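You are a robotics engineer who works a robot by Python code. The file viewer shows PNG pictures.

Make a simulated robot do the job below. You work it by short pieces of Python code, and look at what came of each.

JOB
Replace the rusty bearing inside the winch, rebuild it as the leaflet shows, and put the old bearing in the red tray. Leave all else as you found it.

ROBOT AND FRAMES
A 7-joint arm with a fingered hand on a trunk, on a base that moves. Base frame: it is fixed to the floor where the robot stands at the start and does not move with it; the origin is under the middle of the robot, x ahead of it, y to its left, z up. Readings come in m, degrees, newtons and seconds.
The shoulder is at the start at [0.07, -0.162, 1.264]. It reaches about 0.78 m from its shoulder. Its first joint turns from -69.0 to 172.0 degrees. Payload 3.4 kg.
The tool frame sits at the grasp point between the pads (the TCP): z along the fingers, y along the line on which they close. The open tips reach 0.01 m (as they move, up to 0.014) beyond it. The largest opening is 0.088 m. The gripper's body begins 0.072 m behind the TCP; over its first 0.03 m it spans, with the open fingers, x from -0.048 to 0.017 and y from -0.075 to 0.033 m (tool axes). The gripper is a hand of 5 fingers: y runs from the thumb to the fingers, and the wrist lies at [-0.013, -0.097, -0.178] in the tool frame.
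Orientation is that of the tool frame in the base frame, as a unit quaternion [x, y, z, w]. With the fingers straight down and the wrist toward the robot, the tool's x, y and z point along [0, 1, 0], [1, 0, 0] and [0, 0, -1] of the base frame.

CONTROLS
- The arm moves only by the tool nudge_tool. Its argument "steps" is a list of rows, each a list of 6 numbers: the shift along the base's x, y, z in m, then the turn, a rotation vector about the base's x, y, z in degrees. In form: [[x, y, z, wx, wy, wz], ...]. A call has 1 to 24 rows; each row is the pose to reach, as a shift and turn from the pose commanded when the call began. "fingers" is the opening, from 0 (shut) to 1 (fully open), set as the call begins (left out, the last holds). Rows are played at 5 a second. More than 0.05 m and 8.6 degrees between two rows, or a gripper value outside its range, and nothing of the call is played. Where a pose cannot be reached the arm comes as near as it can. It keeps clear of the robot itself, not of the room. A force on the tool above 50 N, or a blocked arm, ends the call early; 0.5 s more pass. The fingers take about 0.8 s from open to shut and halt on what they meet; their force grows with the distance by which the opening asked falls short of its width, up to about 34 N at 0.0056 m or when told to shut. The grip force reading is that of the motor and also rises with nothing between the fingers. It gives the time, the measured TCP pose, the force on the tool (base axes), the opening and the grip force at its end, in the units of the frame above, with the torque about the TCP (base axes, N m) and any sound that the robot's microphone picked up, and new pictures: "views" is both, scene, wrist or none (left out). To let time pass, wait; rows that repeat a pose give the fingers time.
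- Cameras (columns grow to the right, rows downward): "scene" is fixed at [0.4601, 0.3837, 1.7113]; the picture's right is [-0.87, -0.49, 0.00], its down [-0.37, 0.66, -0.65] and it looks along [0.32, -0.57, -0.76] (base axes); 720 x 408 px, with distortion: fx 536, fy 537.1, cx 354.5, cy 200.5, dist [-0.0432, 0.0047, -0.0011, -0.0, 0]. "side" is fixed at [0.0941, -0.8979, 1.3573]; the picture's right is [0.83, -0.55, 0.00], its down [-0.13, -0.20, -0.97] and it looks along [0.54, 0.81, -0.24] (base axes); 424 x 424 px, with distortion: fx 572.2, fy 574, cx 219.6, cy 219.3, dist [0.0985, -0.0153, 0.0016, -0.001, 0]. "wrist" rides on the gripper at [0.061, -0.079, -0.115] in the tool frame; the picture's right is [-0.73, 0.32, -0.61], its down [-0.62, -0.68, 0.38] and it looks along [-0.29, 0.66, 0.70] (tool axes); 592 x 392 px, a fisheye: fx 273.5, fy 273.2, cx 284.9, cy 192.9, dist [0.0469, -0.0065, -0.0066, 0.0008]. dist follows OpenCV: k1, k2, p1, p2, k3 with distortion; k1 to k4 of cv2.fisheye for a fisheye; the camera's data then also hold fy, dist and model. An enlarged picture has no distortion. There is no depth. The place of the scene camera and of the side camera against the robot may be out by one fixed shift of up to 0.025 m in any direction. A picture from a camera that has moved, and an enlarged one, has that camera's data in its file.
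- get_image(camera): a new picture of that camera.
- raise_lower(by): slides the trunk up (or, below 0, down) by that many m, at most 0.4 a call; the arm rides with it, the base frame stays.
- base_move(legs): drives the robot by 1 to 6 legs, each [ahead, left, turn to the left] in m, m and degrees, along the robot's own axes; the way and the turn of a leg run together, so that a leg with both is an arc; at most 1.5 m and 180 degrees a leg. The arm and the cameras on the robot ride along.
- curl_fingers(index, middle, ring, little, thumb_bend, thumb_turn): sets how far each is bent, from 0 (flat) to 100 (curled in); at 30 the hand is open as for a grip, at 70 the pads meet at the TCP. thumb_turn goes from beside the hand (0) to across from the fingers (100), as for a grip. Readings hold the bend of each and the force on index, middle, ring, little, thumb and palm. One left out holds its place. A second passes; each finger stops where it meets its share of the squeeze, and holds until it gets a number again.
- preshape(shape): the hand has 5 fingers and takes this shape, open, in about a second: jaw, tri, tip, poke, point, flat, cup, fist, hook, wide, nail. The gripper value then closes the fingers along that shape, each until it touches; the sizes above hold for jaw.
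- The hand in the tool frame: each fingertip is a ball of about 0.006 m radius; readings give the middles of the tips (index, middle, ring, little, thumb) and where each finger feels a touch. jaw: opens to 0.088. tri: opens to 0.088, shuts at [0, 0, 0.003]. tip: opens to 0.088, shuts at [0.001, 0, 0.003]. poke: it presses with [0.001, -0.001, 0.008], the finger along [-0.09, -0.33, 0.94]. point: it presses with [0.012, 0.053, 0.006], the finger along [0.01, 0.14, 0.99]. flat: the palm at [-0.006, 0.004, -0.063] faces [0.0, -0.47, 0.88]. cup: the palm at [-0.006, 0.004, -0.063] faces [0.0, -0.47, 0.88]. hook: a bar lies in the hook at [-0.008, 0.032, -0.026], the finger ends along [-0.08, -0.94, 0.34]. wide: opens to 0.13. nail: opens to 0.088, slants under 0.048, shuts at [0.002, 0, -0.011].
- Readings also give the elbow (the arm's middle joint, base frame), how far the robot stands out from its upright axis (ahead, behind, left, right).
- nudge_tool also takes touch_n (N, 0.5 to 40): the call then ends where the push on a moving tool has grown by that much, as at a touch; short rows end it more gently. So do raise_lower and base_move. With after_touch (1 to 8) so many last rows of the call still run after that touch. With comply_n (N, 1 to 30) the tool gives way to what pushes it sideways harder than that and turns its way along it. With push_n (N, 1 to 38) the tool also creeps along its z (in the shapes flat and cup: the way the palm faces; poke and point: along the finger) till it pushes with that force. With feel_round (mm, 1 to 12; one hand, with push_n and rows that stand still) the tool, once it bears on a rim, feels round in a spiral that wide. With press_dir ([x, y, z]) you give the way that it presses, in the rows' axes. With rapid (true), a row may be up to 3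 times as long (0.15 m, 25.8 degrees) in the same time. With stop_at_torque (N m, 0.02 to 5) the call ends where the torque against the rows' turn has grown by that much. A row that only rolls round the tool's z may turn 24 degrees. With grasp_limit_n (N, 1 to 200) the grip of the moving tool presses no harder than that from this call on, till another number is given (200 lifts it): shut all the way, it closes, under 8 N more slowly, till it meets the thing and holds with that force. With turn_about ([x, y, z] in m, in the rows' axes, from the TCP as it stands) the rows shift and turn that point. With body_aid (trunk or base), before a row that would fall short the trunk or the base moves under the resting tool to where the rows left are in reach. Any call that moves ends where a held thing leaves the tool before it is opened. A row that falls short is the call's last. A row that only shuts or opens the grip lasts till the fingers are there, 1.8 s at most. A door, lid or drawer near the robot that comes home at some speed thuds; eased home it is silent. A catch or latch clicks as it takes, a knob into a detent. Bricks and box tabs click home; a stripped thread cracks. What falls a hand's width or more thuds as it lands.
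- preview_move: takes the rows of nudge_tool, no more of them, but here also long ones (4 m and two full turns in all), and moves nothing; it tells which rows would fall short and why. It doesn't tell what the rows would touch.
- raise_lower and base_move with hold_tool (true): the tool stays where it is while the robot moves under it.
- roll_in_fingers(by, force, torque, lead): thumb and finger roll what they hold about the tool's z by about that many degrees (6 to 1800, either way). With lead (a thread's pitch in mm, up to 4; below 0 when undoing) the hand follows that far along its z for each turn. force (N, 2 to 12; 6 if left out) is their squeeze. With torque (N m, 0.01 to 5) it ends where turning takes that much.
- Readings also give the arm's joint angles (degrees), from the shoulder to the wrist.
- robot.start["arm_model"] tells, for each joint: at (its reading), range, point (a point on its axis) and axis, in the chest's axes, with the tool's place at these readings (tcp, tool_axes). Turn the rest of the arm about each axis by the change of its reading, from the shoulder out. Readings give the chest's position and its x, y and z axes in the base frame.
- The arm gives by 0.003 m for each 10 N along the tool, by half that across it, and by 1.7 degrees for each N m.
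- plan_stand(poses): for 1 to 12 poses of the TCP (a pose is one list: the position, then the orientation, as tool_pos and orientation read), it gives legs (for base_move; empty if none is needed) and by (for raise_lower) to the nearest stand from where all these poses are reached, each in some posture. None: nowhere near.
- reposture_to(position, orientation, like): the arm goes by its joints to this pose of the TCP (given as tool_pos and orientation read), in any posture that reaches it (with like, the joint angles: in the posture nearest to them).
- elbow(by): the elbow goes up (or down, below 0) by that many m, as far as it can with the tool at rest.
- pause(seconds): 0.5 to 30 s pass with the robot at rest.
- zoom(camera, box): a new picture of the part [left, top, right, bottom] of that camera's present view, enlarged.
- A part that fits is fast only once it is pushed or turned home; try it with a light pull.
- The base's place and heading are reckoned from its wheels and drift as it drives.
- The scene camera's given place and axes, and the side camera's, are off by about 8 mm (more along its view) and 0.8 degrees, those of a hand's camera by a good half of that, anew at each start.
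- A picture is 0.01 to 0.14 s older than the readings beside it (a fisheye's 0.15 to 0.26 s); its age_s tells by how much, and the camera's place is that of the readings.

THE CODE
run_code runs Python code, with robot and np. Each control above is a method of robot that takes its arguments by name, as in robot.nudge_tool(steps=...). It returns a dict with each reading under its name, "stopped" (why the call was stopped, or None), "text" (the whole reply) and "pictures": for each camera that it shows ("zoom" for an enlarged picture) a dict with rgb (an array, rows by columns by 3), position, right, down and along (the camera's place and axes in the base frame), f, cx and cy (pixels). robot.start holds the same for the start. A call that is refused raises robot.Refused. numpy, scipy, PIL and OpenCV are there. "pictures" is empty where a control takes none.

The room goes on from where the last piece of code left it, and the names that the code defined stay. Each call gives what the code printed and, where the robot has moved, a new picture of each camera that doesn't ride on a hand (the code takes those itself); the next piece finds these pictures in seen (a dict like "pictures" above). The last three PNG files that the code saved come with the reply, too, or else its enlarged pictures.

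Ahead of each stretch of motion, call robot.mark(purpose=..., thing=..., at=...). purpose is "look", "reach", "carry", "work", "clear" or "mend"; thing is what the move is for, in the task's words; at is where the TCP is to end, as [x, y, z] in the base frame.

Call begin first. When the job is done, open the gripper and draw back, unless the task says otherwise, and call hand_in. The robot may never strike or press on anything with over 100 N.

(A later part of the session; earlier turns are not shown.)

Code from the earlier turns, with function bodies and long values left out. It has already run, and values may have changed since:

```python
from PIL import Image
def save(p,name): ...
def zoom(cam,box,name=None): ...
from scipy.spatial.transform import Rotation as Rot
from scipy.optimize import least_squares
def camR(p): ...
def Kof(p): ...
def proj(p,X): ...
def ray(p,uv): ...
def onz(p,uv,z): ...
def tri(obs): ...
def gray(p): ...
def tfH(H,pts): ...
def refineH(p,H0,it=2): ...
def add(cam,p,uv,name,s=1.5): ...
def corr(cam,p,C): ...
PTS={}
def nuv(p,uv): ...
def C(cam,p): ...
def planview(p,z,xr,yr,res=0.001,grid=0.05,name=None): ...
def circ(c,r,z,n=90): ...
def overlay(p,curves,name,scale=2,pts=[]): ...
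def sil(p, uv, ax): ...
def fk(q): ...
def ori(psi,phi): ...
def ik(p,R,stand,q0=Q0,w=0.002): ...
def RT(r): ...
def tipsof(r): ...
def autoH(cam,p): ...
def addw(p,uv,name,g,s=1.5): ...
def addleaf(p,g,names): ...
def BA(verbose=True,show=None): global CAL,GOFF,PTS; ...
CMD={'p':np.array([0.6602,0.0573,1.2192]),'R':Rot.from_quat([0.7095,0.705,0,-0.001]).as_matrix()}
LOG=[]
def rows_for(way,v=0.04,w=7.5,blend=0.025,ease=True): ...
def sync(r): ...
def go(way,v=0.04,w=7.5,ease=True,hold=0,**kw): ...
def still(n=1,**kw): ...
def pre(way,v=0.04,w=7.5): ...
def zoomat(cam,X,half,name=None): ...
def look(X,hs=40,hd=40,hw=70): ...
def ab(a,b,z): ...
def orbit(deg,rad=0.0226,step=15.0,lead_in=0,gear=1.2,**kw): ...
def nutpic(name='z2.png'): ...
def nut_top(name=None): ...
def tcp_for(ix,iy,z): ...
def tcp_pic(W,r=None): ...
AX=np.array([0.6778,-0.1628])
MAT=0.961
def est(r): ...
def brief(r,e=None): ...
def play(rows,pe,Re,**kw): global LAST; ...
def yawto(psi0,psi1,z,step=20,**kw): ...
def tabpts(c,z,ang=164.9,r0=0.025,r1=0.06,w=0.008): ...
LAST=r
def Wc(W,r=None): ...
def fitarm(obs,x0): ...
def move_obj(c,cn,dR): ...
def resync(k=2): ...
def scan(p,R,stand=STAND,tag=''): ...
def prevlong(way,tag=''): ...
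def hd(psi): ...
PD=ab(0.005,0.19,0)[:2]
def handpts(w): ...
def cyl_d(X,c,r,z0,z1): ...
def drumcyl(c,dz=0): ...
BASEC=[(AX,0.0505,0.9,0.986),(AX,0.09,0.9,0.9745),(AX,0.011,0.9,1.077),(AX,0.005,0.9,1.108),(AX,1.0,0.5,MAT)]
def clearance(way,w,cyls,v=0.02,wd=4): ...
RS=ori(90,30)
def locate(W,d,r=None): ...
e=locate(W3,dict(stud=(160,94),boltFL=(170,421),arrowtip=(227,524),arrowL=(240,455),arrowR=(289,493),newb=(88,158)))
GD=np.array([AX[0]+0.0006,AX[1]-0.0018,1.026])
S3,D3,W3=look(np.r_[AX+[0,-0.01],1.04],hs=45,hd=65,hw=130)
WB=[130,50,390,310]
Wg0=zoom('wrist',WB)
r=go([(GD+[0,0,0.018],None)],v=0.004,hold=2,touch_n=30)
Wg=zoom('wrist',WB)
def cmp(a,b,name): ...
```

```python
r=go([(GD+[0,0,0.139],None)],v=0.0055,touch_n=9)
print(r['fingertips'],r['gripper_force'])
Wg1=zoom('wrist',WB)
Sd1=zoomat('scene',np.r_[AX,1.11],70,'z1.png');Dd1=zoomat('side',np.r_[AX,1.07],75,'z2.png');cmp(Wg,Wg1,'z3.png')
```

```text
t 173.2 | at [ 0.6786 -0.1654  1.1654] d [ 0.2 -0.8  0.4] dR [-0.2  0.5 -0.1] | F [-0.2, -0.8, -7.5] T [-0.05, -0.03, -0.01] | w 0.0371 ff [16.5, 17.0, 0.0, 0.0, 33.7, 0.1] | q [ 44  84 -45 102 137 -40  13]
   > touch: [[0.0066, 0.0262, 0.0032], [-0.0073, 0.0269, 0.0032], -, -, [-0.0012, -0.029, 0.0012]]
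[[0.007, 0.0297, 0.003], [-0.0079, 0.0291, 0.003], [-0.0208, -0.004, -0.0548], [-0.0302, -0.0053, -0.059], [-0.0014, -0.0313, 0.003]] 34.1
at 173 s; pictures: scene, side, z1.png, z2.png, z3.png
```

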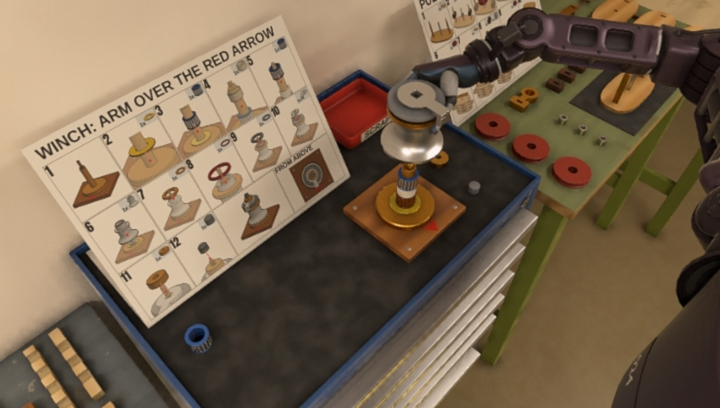

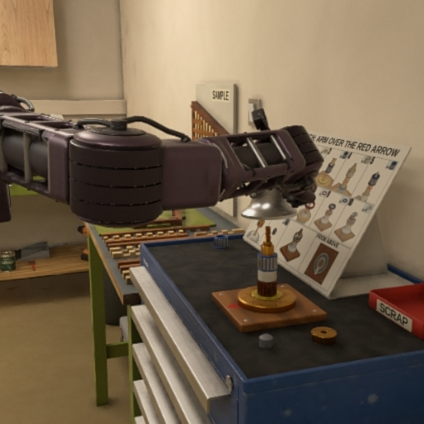

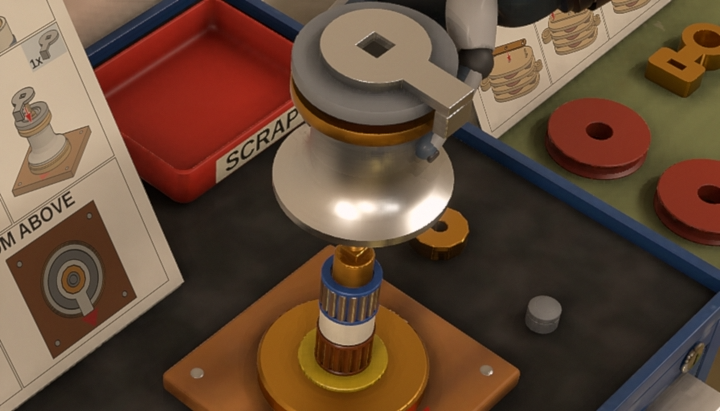

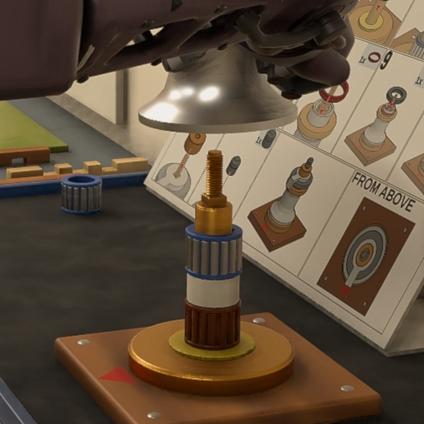

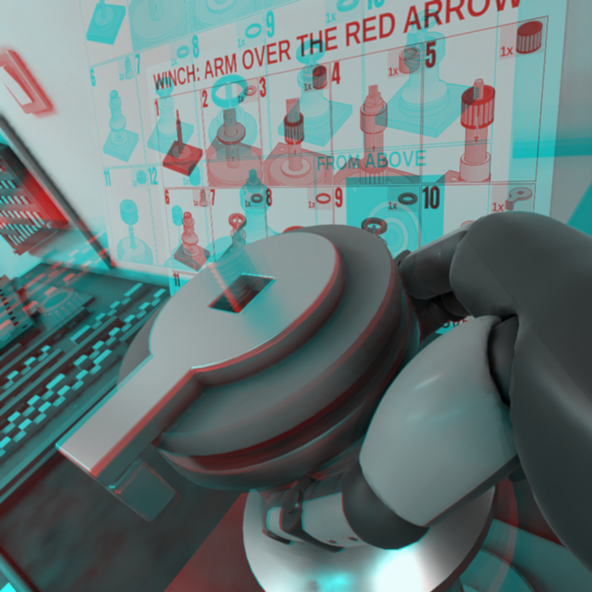

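```python
STACK=[(AX,0.0175,0.9,1.06)]
for psi2 in (60,68,75):
    R2=ori(psi2,30);g=np.r_[PD-0.003*hd(psi2),0]
    way=[(g+[0,0,1.165],R2),(g+[0,0,1.003],R2)]
    clearance(way,0.05,BASEC+STACK,v=0.025);prevlong(way+[(g+np.r_[-0.06*hd(psi2),1.02],R2)],psi2)
    scan(g+[0,0,1.003],R2)
```

```text
clearance mm [44 35 35 44 55 61 72 88 93 82 75 71 63 53 30 18]
60 -> every row is in reach

      20   42  -39  118    6  -45  113 ez 1.05
      40   52  -67  118   -3  -45  140 ez 1.11
      60   54  -92  118  -10  -47  159 ez 1.16
      80   51 -118  118  -16  -50  178 ez 1.21
     100   37 -148  118  -22  -58 -154 ez 1.29
clearance mm [44 35 35 44 56 62 73 88 92 79 70 64 59 53 30 18]
68 -> every row is in reach

      20   43  -36  114   21  -37   98 ez 1.05
      40   54  -65  114    4  -33  131 ez 1.12
      60   56  -91  114   -9  -33  155 ez 1.17
      80   53 -117  114  -20  -37  178 ez 1.22
     100   41 -147  114  -31  -47 -153 ez 1.28
clearance mm [44 36 36 45 58 64 74 88 91 75 60 49 43 38 30 18]
75 -> every row is in reach

      20   43  -32  110   39  -34   79 ez 1.05
      40   54  -63  110   18  -24  115 ez 1.12
      60   57  -89  110   -4  -22  149 ez 1.17
      80   55 -116  110  -26  -26 -179 ez 1.22
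     100   43 -146  110  -42  -37 -147 ez 1.28
at 173 s; pictures: scene, side
```

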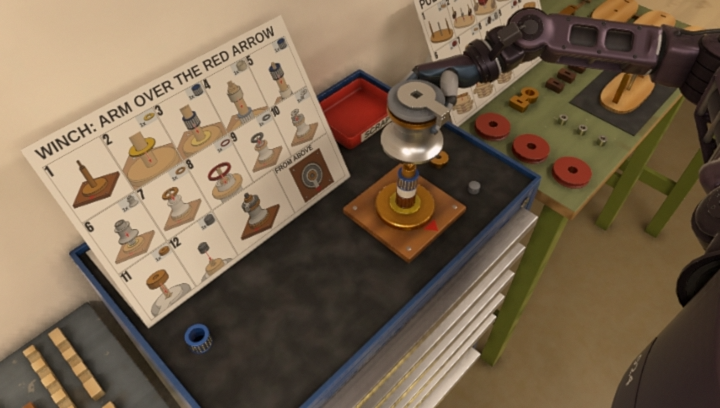

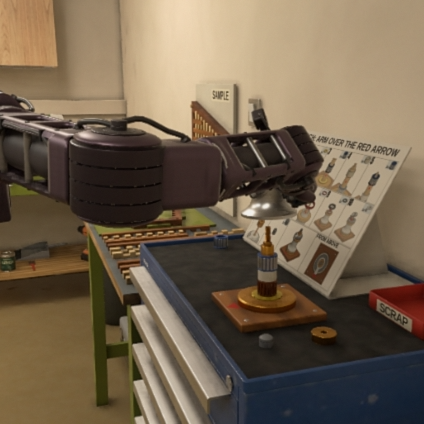

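```python
RP=ori(65,30);GP=np.r_[PD-0.003*hd(65),1.0025]
robot.mark(purpose='carry',thing='winch drum',at=GP.tolist())
r=go([(np.r_[0.35*GD[:2]+0.65*GP[:2],1.165],ori(72,30)),(np.r_[0.08*GD[:2]+0.92*GP[:2],1.14],ori(66,30)),(np.r_[GP[:2],1.10],RP),(np.r_[GP[:2],1.014],None)],v=0.018,w=4)
Wg2=zoom('wrist',WB)
r=go([(np.r_[GP[:2],0.994],None)],v=0.002,ease=False,touch_n=7)
print(r['fingertips'],r['elbow'])
Wg3=zoom('wrist',WB)
Sd2=zoomat('scene',np.r_[PD,1.01],55,'z1.png');Dd2=zoomat('side',np.r_[PD,1.01],50,'z2.png');cmp(Wg1,Wg3,'z3.png')
```

```text
t 177.5 | at [0.7328 0.0162 1.0139] d [ 1.9 -0.5 -0.1] dR [0.3 0.6 0. ] | F [0.4, -0.1, -9.4] T [-0.05, 0.02, -0.01] | w 0.0371 ff [16.2, 17.3, 0.0, 0.1, 33.6, 0.0] | q [ 32  50 -54 116   9 -39 121]
   > touch: [[0.0066, 0.0262, 0.0029], [-0.0071, 0.0269, 0.0033], -, -, [-0.001, -0.0289, 0.0022]]
t 180.2 | at [0.7307 0.0158 0.9983] d [-0.2 -0.8  0. ] dR [0.5 0.  0.1] | F [0.2, 0.3, -3.2] T [0.0, -0.1, -0.02] | w 0.037 ff [17.2, 15.5, 0.0, 0.0, 33.2, 0.0] | q [ 30  49 -54 114   6 -37 123]
   > touch: [[0.007, 0.0254, 0.0034], [-0.0071, 0.0263, 0.0029], -, -, [0.0016, -0.0291, 0.0018]]
   > stopped in row 10: the force on the tool changed by as much as was asked; the commanded pose now lies on the row's line, as far along as the tool got
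[[0.007, 0.0297, 0.003], [-0.0078, 0.0296, 0.0028], [-0.0208, -0.004, -0.0548], [-0.0302, -0.0053, -0.059], [0.0013, -0.032, 0.003]] [0.3998, -0.2774, 1.0908]
at 180 s; pictures: scene, side, z1.png, z2.png, z3.png
```

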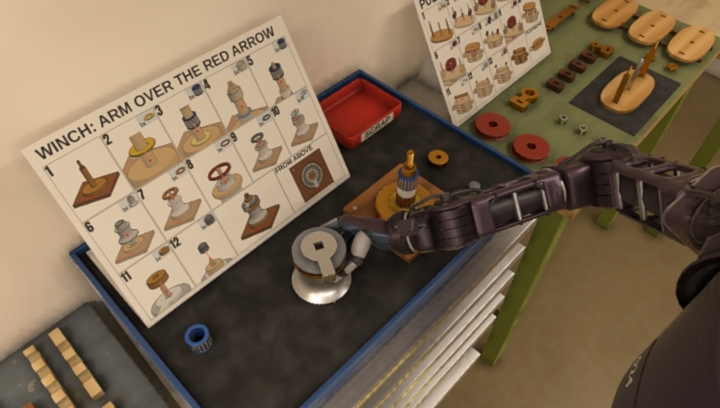

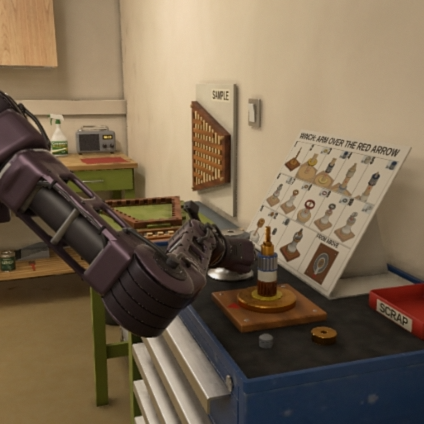

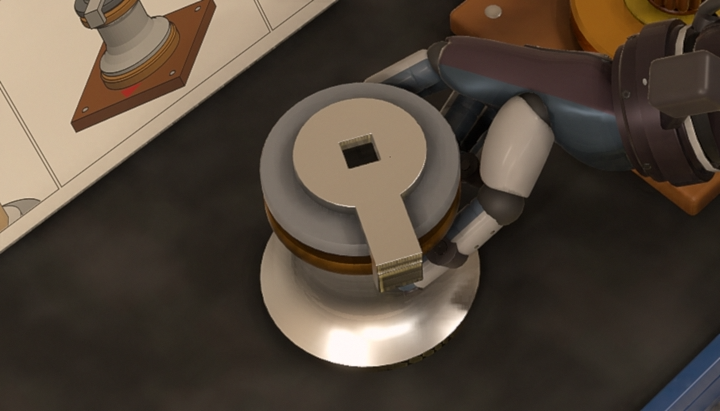

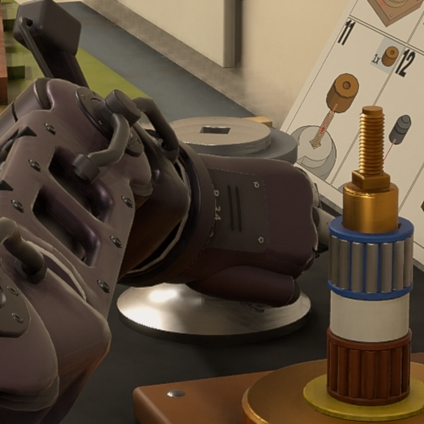

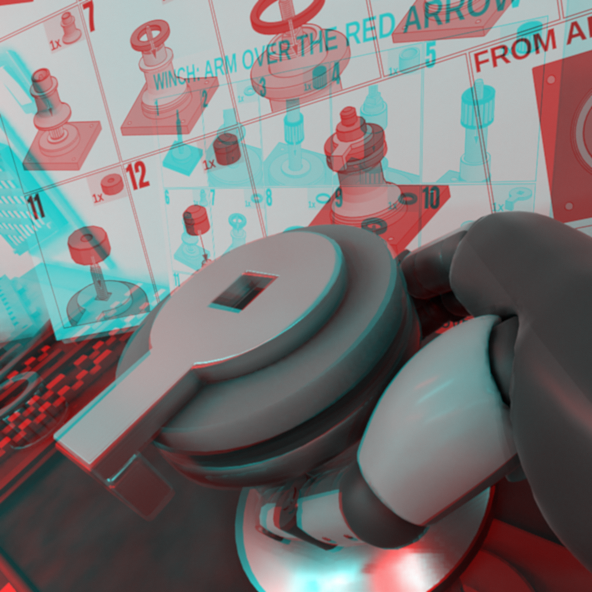

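```python
GP=CMD['p'].copy();GPR=CMD['R'].copy()
robot.mark(purpose='clear',thing='winch drum',at=(GP+np.r_[-0.055*hd(65),0.03]).tolist())
r=still(fingers=0.95)
q=C('side',Dd2)
for n,uv in dict(ub_topL=(329,225),ub_topR=(414,232),ub_botL=(329,283),ub_botR=(413,287),sp_botL=(331,333),sp_botR=(409,338),lb_topL=(328,336),lb_botL=(328,392),lb_botR=(410,396),shL=(343,192),shR=(398,195),washL=(304,390)).items(): print(n,sil(q,uv,AX))
way=[(GP+np.r_[-0.03*hd(65),0.008],None),(GP+np.r_[-0.058*hd(65),0.035],None)]
clearance(way,0.085,BASEC+STACK+drumcyl(PD,-0.0265),v=0.01)
Sd3=zoomat('scene',np.r_[PD,1.01],55,'z1.png');zoomat('side',np.r_[AX,1.04],42,'z2.png');
```

```text
t 182.6 | at [0.7311 0.0163 0.9971] d [ 0.2 -0.4 -1.2] dR [0.2 0.5 0. ] | F [0.3, 0.5, 0.3] T [0.01, -0.01, 0.02] | w 0.0843 ff [0.0, 0.1, 0.0, 0.0, 0.1, 0.0] | q [ 30  49 -54 114   7 -37 122]
   > mean force: [-0.08, 0.12, -0.56]
ub_topL [0.016  1.0596]
ub_topR [-0.0175  1.0576]
ub_botL [0.0156 1.0355]
ub_botR [-0.0177  1.0348]
sp_botL [0.0145 1.0145]
sp_botR [-0.0166  1.0134]
lb_topL [0.0157 1.0132]
lb_botL [0.0153 0.9894]
lb_botR [-0.0176  0.9889]
shL [0.0107 1.0732]
shR [-0.0109  1.0726]
washL [0.0249 0.9901]
clearance mm [ 7  9 11 12 14 14  7  4]
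at 183 s; pictures: scene, side, z1.png, z2.png
```

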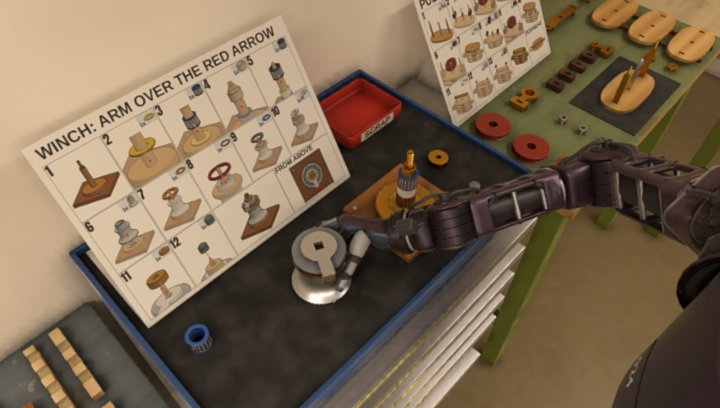

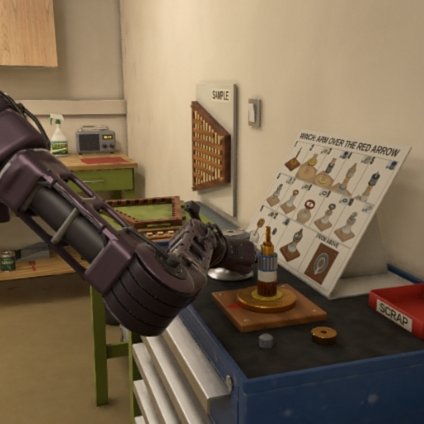

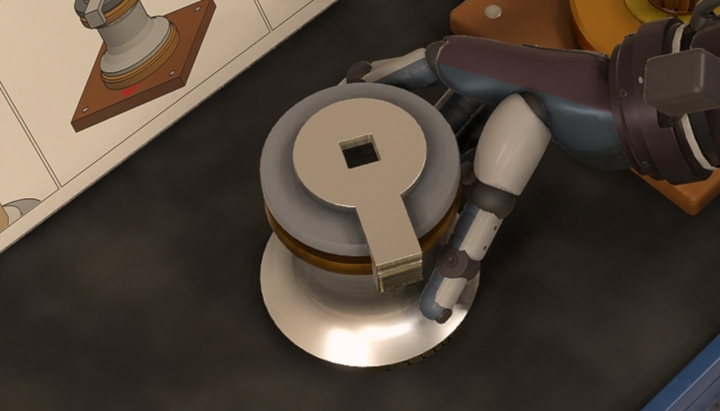

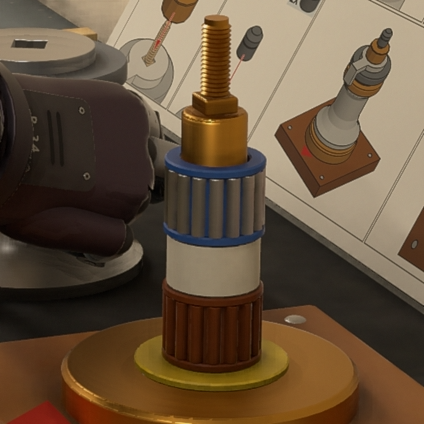

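```python
Dst=zoomat('side',np.r_[AX,1.04],42)
overlay(C('side',Dst),[circ(AX,0.0168,0.9885,40),circ(AX,0.0168,1.0135,40),circ(AX,0.0168,1.0325,40),circ(AX,0.0168,1.0575,40),circ(AX,0.011,1.0745,30),circ(AX,0.0505,0.9860,80),circ(AX,0.0255,0.9885,50)],'z1.png',2)
PS=ab(-0.055,0.108,0)[:2];POLD=np.array([0.752,-0.295]);NB=PTS['newb'][:2];print(PS,NB)
for psi in (45,55,65):
    RT45=ori(psi,45)
    way=[(GP+np.r_[-0.03*hd(65),0.008],GPR),(np.r_[GP[:2]-0.045*hd(50),1.06],ori(60,35)),(np.r_[AX-0.075*hd(psi-50),1.09],RT45),(np.r_[AX-0.05*hd(psi),1.06],RT45),(np.r_[AX,1.025],RT45),(np.r_[AX,1.135],RT45),(np.r_[PS,1.12],RT45),(np.r_[PS,0.973],RT45),(np.r_[AX-0.05*hd(psi),1.05],RT45),(np.r_[AX,1.005],RT45),(np.r_[AX,1.135],RT45),(np.r_[POLD,1.1],RT45),(np.r_[POLD,0.978],RT45),(np.r_[POLD,1.14],RT45),(np.r_[NB,1.14],RT45),(np.r_[NB,0.978],RT45),(np.r_[NB,1.14],RT45),(np.r_[AX,1.14],RT45),(np.r_[AX,1.005],RT45)]
    prevlong(way,psi)
    for n,p in [('spacer',np.r_[AX,1.025]),('hi',np.r_[AX,1.135]),('ps',np.r_[PS,0.973])]: scan(p,RT45,tag=n)
```

```text
[ 0.6528 -0.0442] [0.828  0.1979]
45 -> would fall short: row 3, 7, 8 (row 3: joint 4 at its end (1 is at the shoulder); short by 0.053 m and 6.0 degrees; another posture of the arm reaches the last pose; with body_aid the robot looks for a place from which the rows are in reach)
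spacer
       0   69  -16  129   18  -54  118 ez 1.15
      20   79  -43  129   13  -50  133 ez 1.20
      40   81  -65  129   11  -49  139 ez 1.22
      60   82  -87  129    9  -49  143 ez 1.23
      80   81 -108  129    7  -48  147 ez 1.24
     100   80 -130  129    5  -48  152 ez 1.26
     120   74 -155  129    0  -47  164 ez 1.29
hi
      20   82  -18  135   40  -62  118 ez 1.23
      40   85  -41  135   39  -59  122 ez 1.25
      60   86  -62  135   38  -58  124 ez 1.26
      80   87  -82  135   38  -57  125 ez 1.26
     100   87 -103  135   37  -56  126 ez 1.27
     120   86 -124  135   37  -55  128 ez 1.27
ps
       0   37  -24  134   -3  -72  105 ez 1.01
      20   54  -53  134   -4  -74  131 ez 1.09
      40   59  -77  134   -5  -75  145 ez 1.13
      60   59 -101  134   -5  -76  157 ez 1.17
      80   55 -125  134   -5  -77  170 ez 1.22
     100   39 -153  134   -4  -79 -165 ez 1.28
55 -> would fall short: row 7 (row 7: joint 4 at its end (1 is at the shoulder); short by 0.02 m and 0.0 degrees; another posture of the arm reaches the last pose; with body_aid the robot looks for a place from which the rows are in reach)
spacer
       0   76  -18  125   26  -39  112 ez 1.19
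      20   82  -43  125   19  -36  124 ez 1.22
      40   84  -65  125   16  -35  129 ez 1.23
      60   84  -86  125   14  -34  133 ez 1.24
      80   84 -107  125   12  -34  136 ez 1.25
     100   83 -129  125    9  -33  141 ez 1.26
     120   79 -152  125    2  -32  151 ez 1.28
hi
      20   89  -22  131   48  -45  109 ez 1.26
      40   89  -42  131   47  -44  110 ez 1.26
      60   89  -63  131   47  -44  110 ez 1.26
      80   89  -83  131   47  -44  110 ez 1.26
     100   89 -103  131   47  -44  110 ez 1.26
     120   89 -123  131   47  -44  110 ez 1.26
ps
       0   44  -23  132    7  -61  100 ez 1.04
      20   60  -52  132    0  -60  126 ez 1.11
      40   64  -76  132   -2  -60  139 ez 1.15
      60   65 -100  132   -5  -61  150 ez 1.18
      80   61 -124  132   -8  -62  163 ez 1.22
     100   48 -151  132  -12  -66 -175 ez 1.28
65 -> every row is in reach
spacer
       0   78  -18  119   44  -28   91 ez 1.20
      20   83  -42  119   36  -23  103 ez 1.22
      40   85  -64  119   31  -22  109 ez 1.23
      60   85  -85  119   28  -21  113 ez 1.24
      80   85 -106  119   25  -20  118 ez 1.25
     100   84 -127  119   20  -19  124 ez 1.26
     120   81 -150  119   10  -18  136 ez 1.27
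hi
       0   96   -7  125   61  -29   94 ez 1.29
      20   91  -23  125   63  -34   89 ez 1.27
      40   90  -43  125   64  -34   89 ez 1.27
      60   90  -63  125   64  -35   88 ez 1.27
      80   90  -83  125   64  -35   88 ez 1.26
     100   90 -102  125   64  -35   88 ez 1.26
     120   90 -122  125   64  -35   88 ez 1.26
ps
       0   48  -20  129   20  -52   89 ez 1.05
      20   64  -50  129    8  -46  117 ez 1.13
      40   68  -74  129    1  -45  132 ez 1.16
      60   68  -98  129   -3  -45  143 ez 1.19
      80   66 -122  129   -9  -46  156 ez 1.22
     100   56 -149  129  -18  -50  176 ez 1.27
at 183 s; pictures: scene, side, z1.png
```

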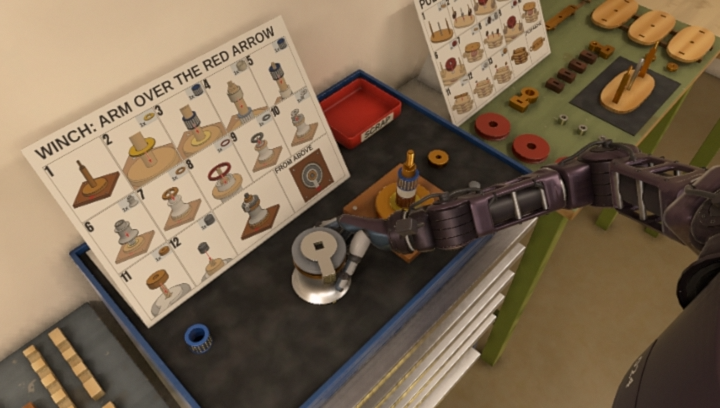

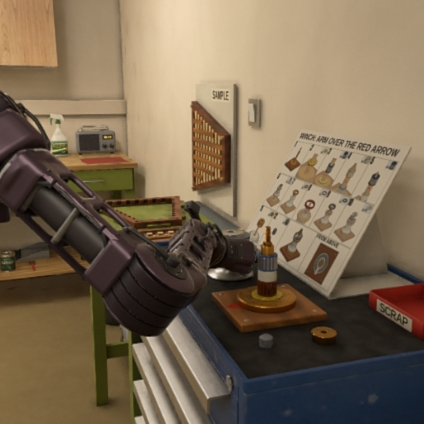

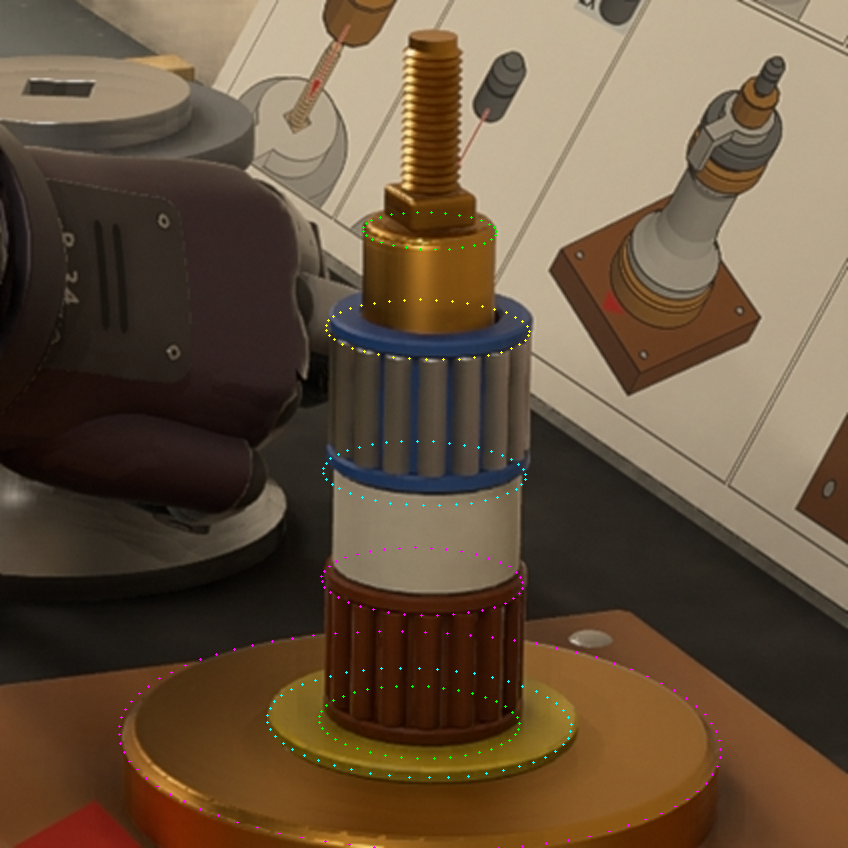

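```python
SHAPE='tri'
def handpts(w):
    h=w/2+0.006;P=[]
    def seg(a,b,r,n=5): P.extend([np.r_[np.array(a)+(np.array(b)-a)*t,r] for t in np.linspace(0,1,n)])
    for x in ((0.007,-0.007) if SHAPE=='tri' else (0.0,)):
        seg([x,h,0.003],[x*0.7+0.005,0.6*h+0.018,-0.036],0.007);seg([x*0.7+0.005,0.6*h+0.018,-0.036],[0.01 if x>=0 else -0.008,0.025,-0.072],0.01)
    seg([0,-h,0.002],[0,-0.5*h-0.018,-0.04],0.007);seg([0,-0.5*h-0.018,-0.04],[-0.003,-0.032,-0.075],0.014)
    for x,z in ((-0.021,-0.033),(-0.036,-0.04))+(((-0.007,-0.031),) if SHAPE=='tip' else ()): seg([x,0.025,z],[x,0.002,z],0.007,3);seg([x,0.025,z],[x,0.022,-0.072],0.008,3)
    for x in (0.002,-0.03): seg([x,0.012,-0.085],[x*0.5-0.006,-0.06,-0.13],0.02)
    seg([-0.013,-0.065,-0.135],[-0.013,-0.097,-0.178],0.04,3);P.append([0.061,-0.079,-0.115,0.022])
    return np.array(P)
BASEC=[(AX,0.0505,0.9,0.988),(AX,0.0255,0.9,0.9905),(AX,0.09,0.9,0.9755),(AX,0.011,0.9,1.077),(AX,0.005,0.9,1.108),(AX,1.0,0.5,MAT)]
DRUMP=drumcyl(PD,-0.029);DRUMP[-1]=(PD+0.045*hd(140),)+DRUMP[-1][1:]
RB45=ori(62,45)
way=[(GP+np.r_[-0.028*hd(65),0.007],None),(np.r_[GP[:2]-0.042*hd(50),1.05],ori(62,33)),(np.r_[GP[:2]-0.05*hd(55),1.125],ori(62,40)),(np.r_[AX+[0.0,0.03],1.145],RB45),(np.r_[AX-0.018*hd(62),1.135],None)]
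clearance(way,0.085,BASEC+STACK+DRUMP,v=0.012);pre(way,0.03)
```

```text
clearance mm [ 7  9 12  8  8  8 10 17 23 32 38 41 47 50 45 42 36 30 25 24 26 29 36 38 37 38 42 45]
12 rows; every row is in reach
fingertips at the last pose, as now bent (base frame): [[0.717, -0.195, 1.137], [0.712, -0.203, 1.127], [0.644, -0.217, 1.152], [0.638, -0.227, 1.149], [0.629, -0.154, 1.133]]
at 183 s; pictures: scene, side
```

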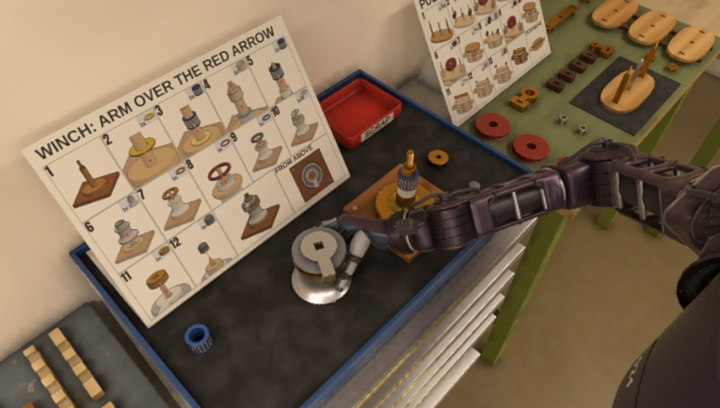

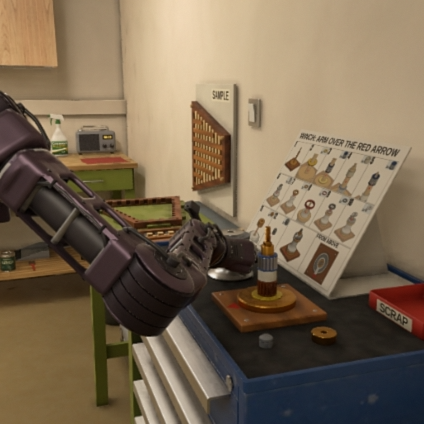

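```python
r=go(way,v=0.02,w=4)
robot.mark(purpose='reach',thing='spacer with the upper bearing',at=[*(AX-0.003*hd(62)),1.027])
r=robot.preshape(shape='tip');LAST=r;SHAPE='tip'
way=[(np.r_[AX-0.018*hd(62),1.045],None),(np.r_[AX-0.013*hd(62),1.030],None)]
clearance(way,0.052,BASEC+STACK+DRUMP,v=0.012)
r=go(way,v=0.022,fingers=0.58)
print(r['fingertips'])
S3,D3,W3=look(np.r_[AX,1.04],hs=40,hd=55,hw=110)
```

```text
t 187.0 | at [ 0.6683 -0.1786  1.1336] d [-1.   0.1 -1.4] dR [-0.   0.1  0.2] | F [-0.5, 0.5, -0.4] T [-0.01, 0.03, -0.01] | w 0.0843 ff [0.0, 0.1, 0.0, 0.0, 0.1, 0.1] | q [ 42  93 -49 126  59 -33  95]
clearance mm [29 25 24 22 18 13 11 11 10  9]
t 190.2 | at [ 0.6708 -0.1767  1.0303] d [-0.9 -2.4  0.3] dR [-0.   0.1  0.2] | F [-0.3, -0.1, -0.1] T [0.0, -0.02, 0.0] | w 0.0491 ff [0.1, 0.1, 0.0, 0.0, 0.1, 0.0] | q [ 33  86 -58 121  28 -24 115]
[[-0.0003, 0.0309, 0.0033], [-0.0081, -0.003, -0.0397], [-0.0215, -0.0059, -0.0459], [-0.0316, -0.0068, -0.0523], [-0.0003, -0.0317, 0.0021]]
at 190 s; pictures: scene, side, z1.png, z2.png, z3.png
```

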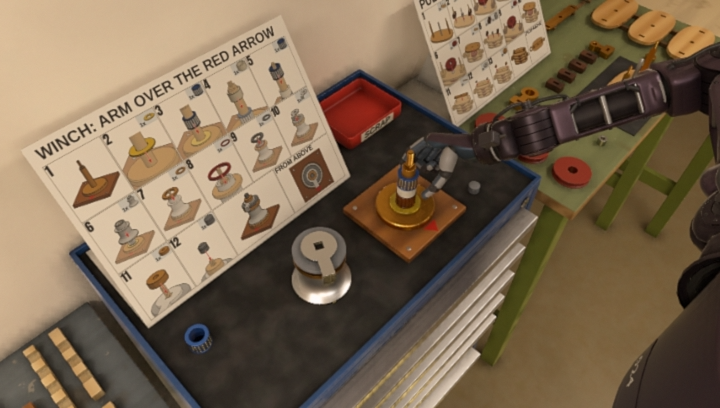

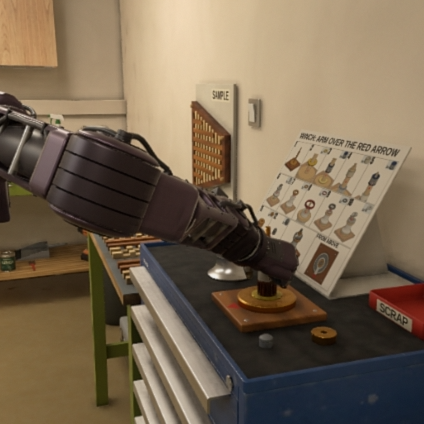

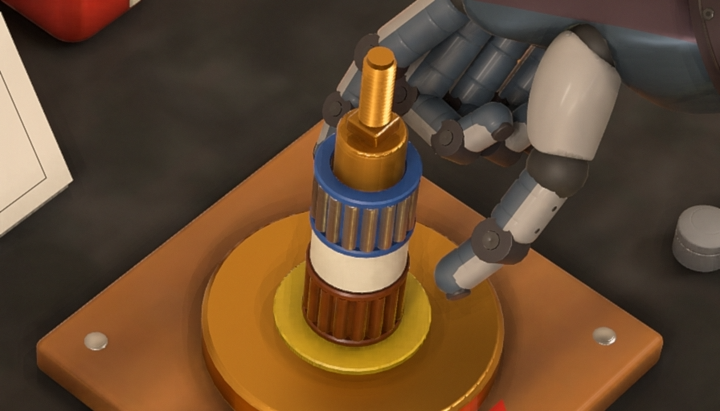

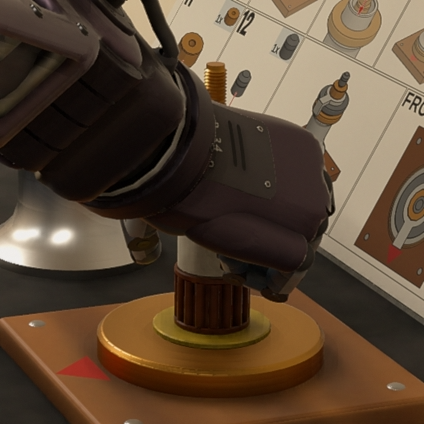

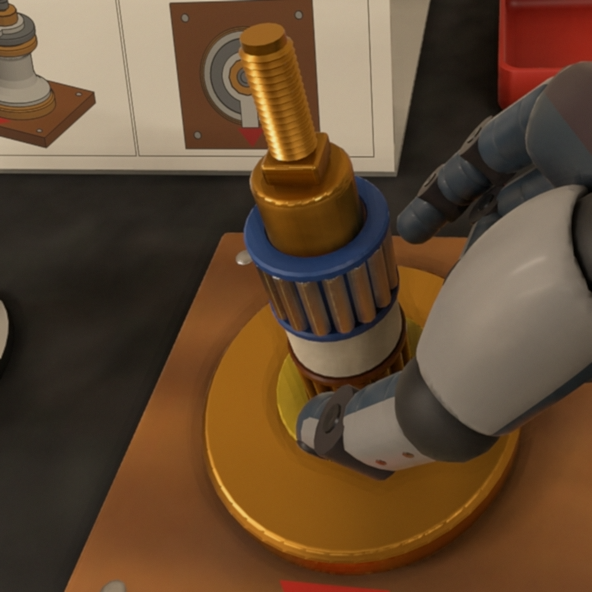

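```python
e=locate(W3,dict(stud=(263,37),boltBL=(244,258),lfBR=(395,171)))
R=RT(LAST)[1];ft=np.array(LAST['fingertips'])
tt=tri([(C('scene',S3),(455,273)),(C('side',D3),(143,243))]);print(tt,tt[0]-R@ft[4],LOG[-1][3],CMD['p'])
```

```text
tcp by camera [ 0.6727 -0.1735  1.031 ] rot [-0.04  0.03 -0.06] res [-0.3  0.   0.6 -0.9 -0.1  1. ]
(array([ 0.6432, -0.159 ,  1.0324]), [np.float64(0.00019178219357839318), np.float64(0.00019178219357838318)]) [ 0.6707 -0.1749  1.034 ] [ 0.6708 -0.1767  1.0303] [ 0.6717 -0.1743  1.03  ]
at 190 s; pictures: none, as the robot has not moved
```

```python
GS_=np.r_[AX-0.0027*hd(62)+0.0005*hd(-28),1.0258]
r=go([(GS_,None)],v=0.008)
r=still(4,fingers=0.0,grasp_limit_n=9)
print(r['fingertips'])
S3,D3,W3=look(np.r_[AX,1.04],hs=40,hd=55,hw=110)
Ws0=zoom('wrist',WB)
```

```text
t 191.3 | at [ 0.6769 -0.166   1.0246] d [-0.1 -0.6 -1.2] dR [-0.   0.1  0.2] | F [0.5, -0.5, 2.0] T [-0.01, 0.03, -0.01] | w 0.0491 ff [0.0, 0.1, 0.0, 0.1, 0.0, 0.0] | q [ 33  84 -58 120  27 -26 115]
t 193.6 | at [ 0.6766 -0.1662  1.0246] d [-0.4 -0.8 -1.2] dR [-0.   0.1  0.2] | F [-1.0, 0.9, 0.0] T [0.02, 0.02, 0.01] | w 0.0235 ff [7.7, 0.1, 0.1, 0.1, 8.3, 0.0] | q [ 33  84 -58 120  27 -26 115]
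   > mean force: [-0.16, 0.07, -0.04]
   > touch: [[0.0011, 0.0148, 0.0049], -, -, -, [-0.0009, -0.0143, 0.0015]]
[[0.0005, 0.016, 0.0027], [-0.0073, -0.0035, -0.0466], [-0.0204, -0.0057, -0.0531], [-0.0298, -0.0074, -0.0574], [0.0001, -0.02, 0.0033]]
at 194 s; pictures: scene, side, z1.png, z2.png, z3.png
```

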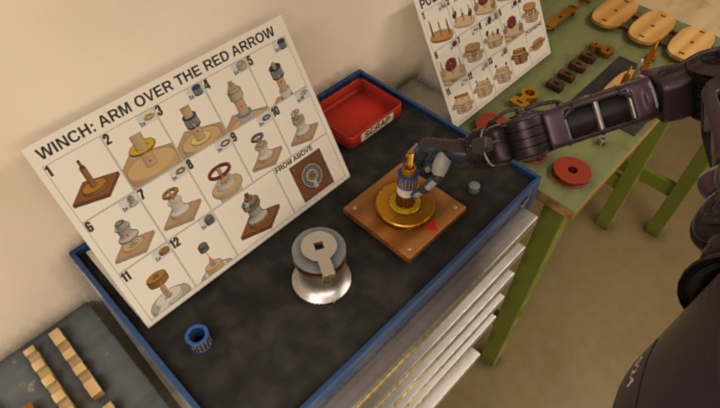

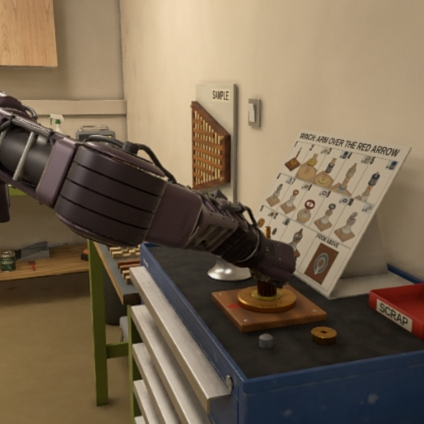

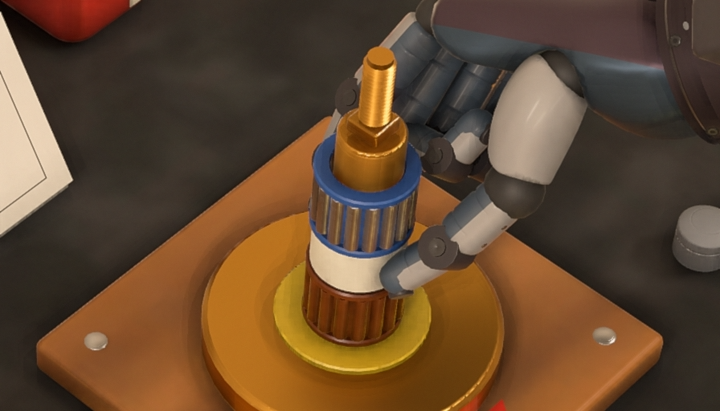

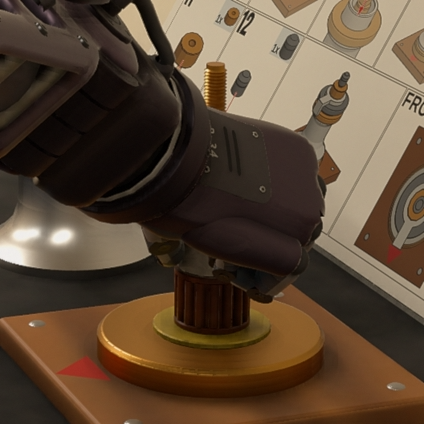

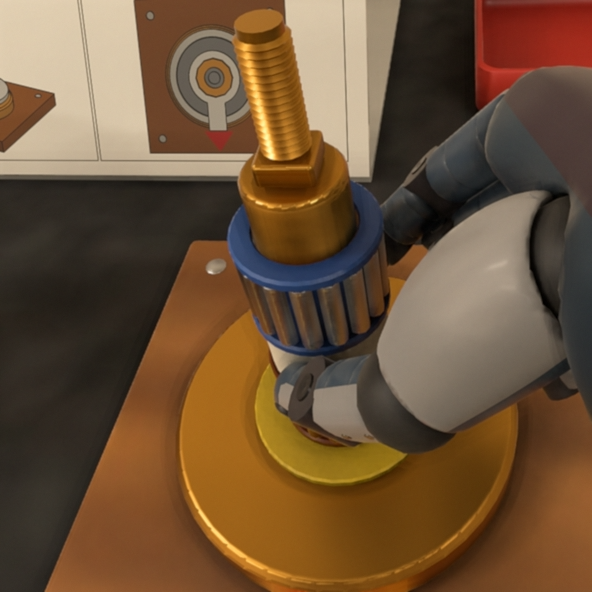

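```python
robot.mark(purpose='work',thing='spacer with the upper bearing',at=(GS_+[0,0,0.108]).tolist())
r=go([(GS_+[0,0,0.073],None)],v=0.005,touch_n=5)
print(r['fingertips'])
Ws1=zoom('wrist',WB);zoomat('scene',np.r_[AX,1.08],45,'z1.png');zoomat('side',np.r_[AX,1.08],55,'z2.png');cmp(Ws0,Ws1,'z3.png')
```

```text
t 197.2 | at [ 0.6763 -0.1672  1.0982] d [-0.7 -1.8 -0.6] dR [-0.   0.1  0.2] | F [-0.5, -0.7, -0.4] T [0.0, -0.02, 0.0] | w 0.0236 ff [8.2, 0.0, 0.1, 0.1, 8.3, 0.1] | q [ 41  89 -53 126  48 -32 102]
   > touch: [[0.0012, 0.0143, 0.0045], -, -, -, [-0.0006, -0.0144, 0.0023]]
[[0.0005, 0.016, 0.0027], [-0.0074, -0.002, -0.0483], [-0.0205, -0.0039, -0.0548], [-0.0313, -0.0055, -0.0584], [0.0014, -0.0191, 0.0021]]
at 197 s; pictures: scene, side, z1.png, z2.png, z3.png
```

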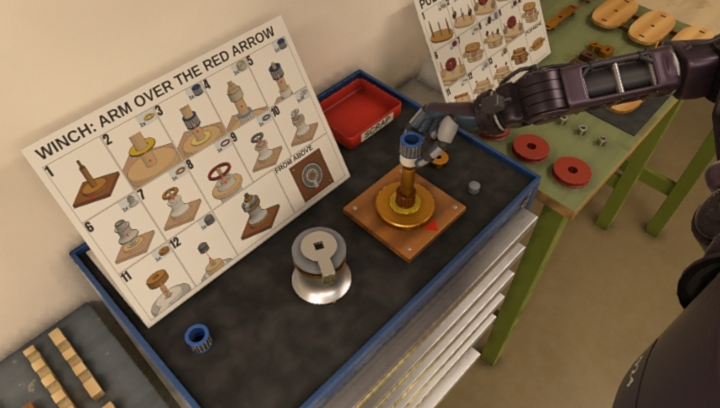

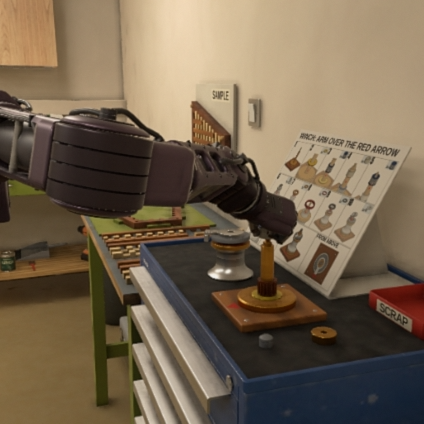

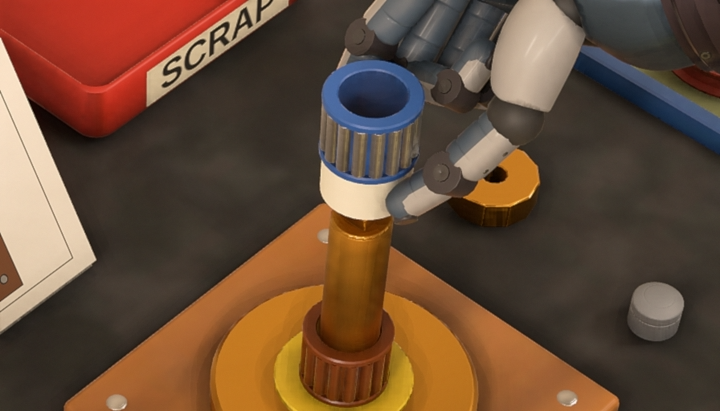

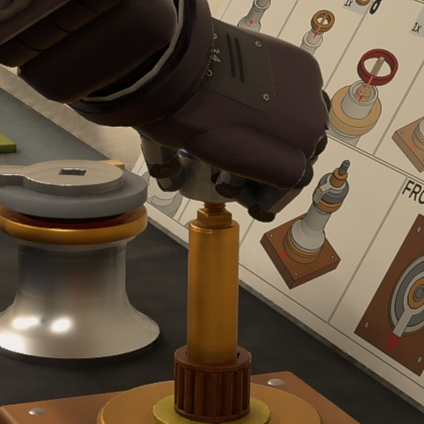

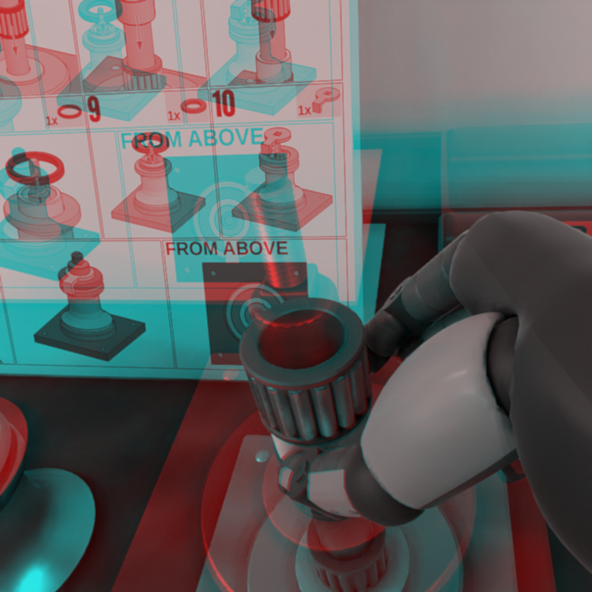

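```python
RB70=ori(70,45);GPS=np.r_[PS-0.0027*hd(70),0.9723]
robot.mark(purpose='carry',thing='spacer with the upper bearing',at=GPS.tolist())
way=[(np.r_[GS_[:2],1.133],None),(np.r_[0.55*GS_[:2]+0.45*GPS[:2],1.135],ori(66,45)),(np.r_[GPS[:2],1.10],RB70),(np.r_[GPS[:2],0.982],None)]
clearance(way,0.03,BASEC+DRUMP,v=0.015);pre(way,0.016)
r=go(way,v=0.016)
r=go([(np.r_[GPS[:2],0.966],None)],v=0.002,ease=False,touch_n=2.5)
Ws2=zoom('wrist',WB);zoomat('scene',np.r_[PS,0.985],40,'z1.png');zoomat('side',np.r_[PS,0.99],50,'z2.png');cmp(Ws1,Ws2,'z3.png')
```

```text
clearance mm [ 9 12 20 19 24 25 19 15 19 27 35 36 31 30 26 24 24 14  3  1]
19 rows; every row is in reach
fingertips at the last pose, as now bent (base frame): [[0.671, -0.05, 0.98], [0.639, -0.083, 1.011], [0.632, -0.096, 1.006], [0.627, -0.104, 1.001], [0.637, -0.038, 0.981]]
t 201.4 | at [ 0.6515 -0.0484  0.9823] d [-0.4 -1.7  0.3] dR [ 0.1  0.2 -0. ] | F [-0.8, -0.2, -0.1] T [-0.01, -0.01, 0.0] | w 0.0239 ff [7.6, 0.1, 0.1, 0.1, 7.6, 0.1] | q [ 29  68 -60 128  12 -39 117]
   > touch: [[0.0007, 0.0143, 0.004], -, -, -, [0.0013, -0.0144, 0.0023]]
t 202.6 | at [ 0.6511 -0.0484  0.9777] d [-0.8 -1.7  0. ] dR [ 0.   0.1 -0.1] | F [0.8, -0.2, 0.8] T [-0.07, 0.0, -0.01] | w 0.0237 ff [7.8, 0.0, 0.0, 1.4, 7.8, 0.0] | q [ 28  67 -60 127  11 -39 117]
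   > touch: [[0.0009, 0.0136, 0.004], -, -, [-0.0416, 0.0087, -0.0347], [-0.0002, -0.014, 0.0017]]
   > stopped in row 4: the force on the tool changed by as much as was asked; the commanded pose now lies on the row's line, as far along as the tool got
at 203 s; pictures: scene, side, z1.png, z2.png, z3.png
```

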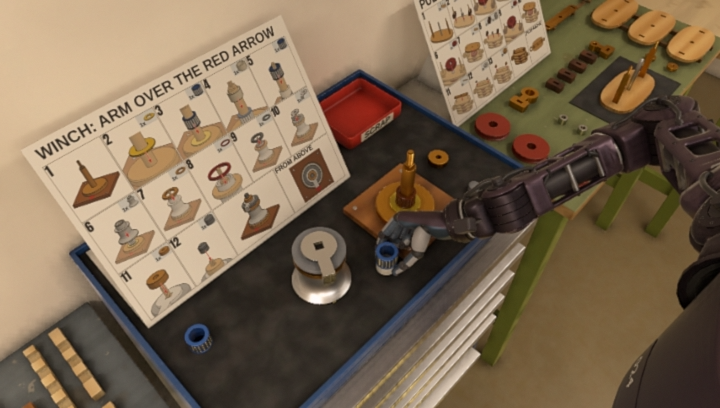

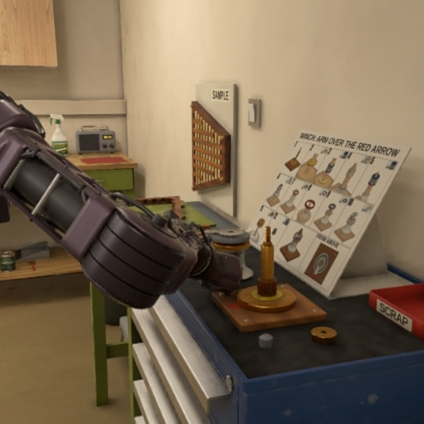

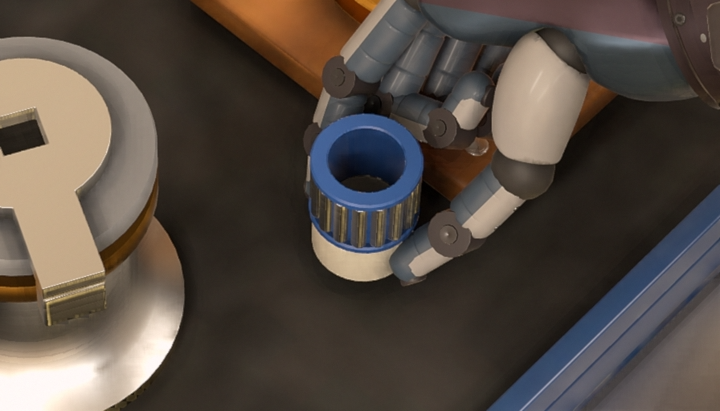

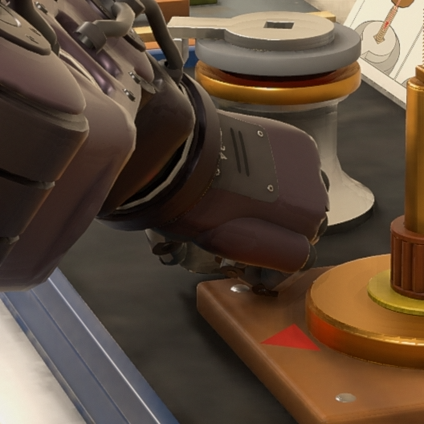

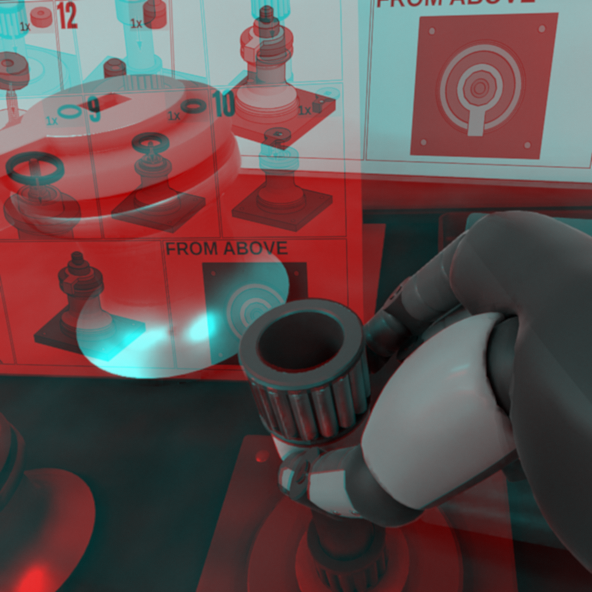

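```python
CMD['p']=CMD['p']+[-0.0005,-0.0015,0]
PS=ab(-0.06,0.146,0)[:2];GPS=np.r_[PS-0.0027*hd(70),0.9723]
robot.mark(purpose='carry',thing='spacer with the upper bearing',at=GPS.tolist())
r=go([(CMD['p']+[0.001,0.006,0.004],None),(np.r_[GPS[:2],0.980],None)],v=0.012)
r=go([(np.r_[GPS[:2],0.966],None)],v=0.002,ease=False,touch_n=2.5)
Ws2=zoom('wrist',WB);zoomat('scene',np.r_[PS,0.985],40,'z1.png');zoomat('side',np.r_[PS,0.99],50,'z2.png');cmp(Ws1,Ws2,'z3.png')
```

```text
t 203.8 | at [ 0.6566 -0.0084  0.9801] d [-0.4  0.3  0.1] dR [ 0.   0.1 -0.1] | F [-0.7, 0.4, -1.3] T [0.02, 0.02, -0.02] | w 0.0236 ff [8.1, 0.0, 0.0, 0.1, 8.1, 0.1] | q [ 30  60 -60 128  11 -48 115]
   > touch: [[-0.0003, 0.0138, 0.0027], -, -, -, [-0.0003, -0.0154, 0.0016]]
t 205.9 | at [ 0.658  -0.0077  0.9699] d [ 1.  1. -0.] dR [ 0.2  0.1 -0.1] | F [0.7, 0.2, 0.7] T [0.03, -0.04, 0.01] | w 0.0242 ff [8.8, 0.0, 0.0, 0.0, 8.4, 0.0] | q [ 29  59 -60 126   9 -46 115]
   > touch: [[0.0004, 0.0124, 0.0032], -, -, -, [-0.0003, -0.0154, 0.0023]]
   > stopped in row 7: the force on the tool changed by as much as was asked; the commanded pose now lies on the row's line, as far along as the tool got
at 206 s; pictures: scene, side, z1.png, z2.png, z3.png
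```

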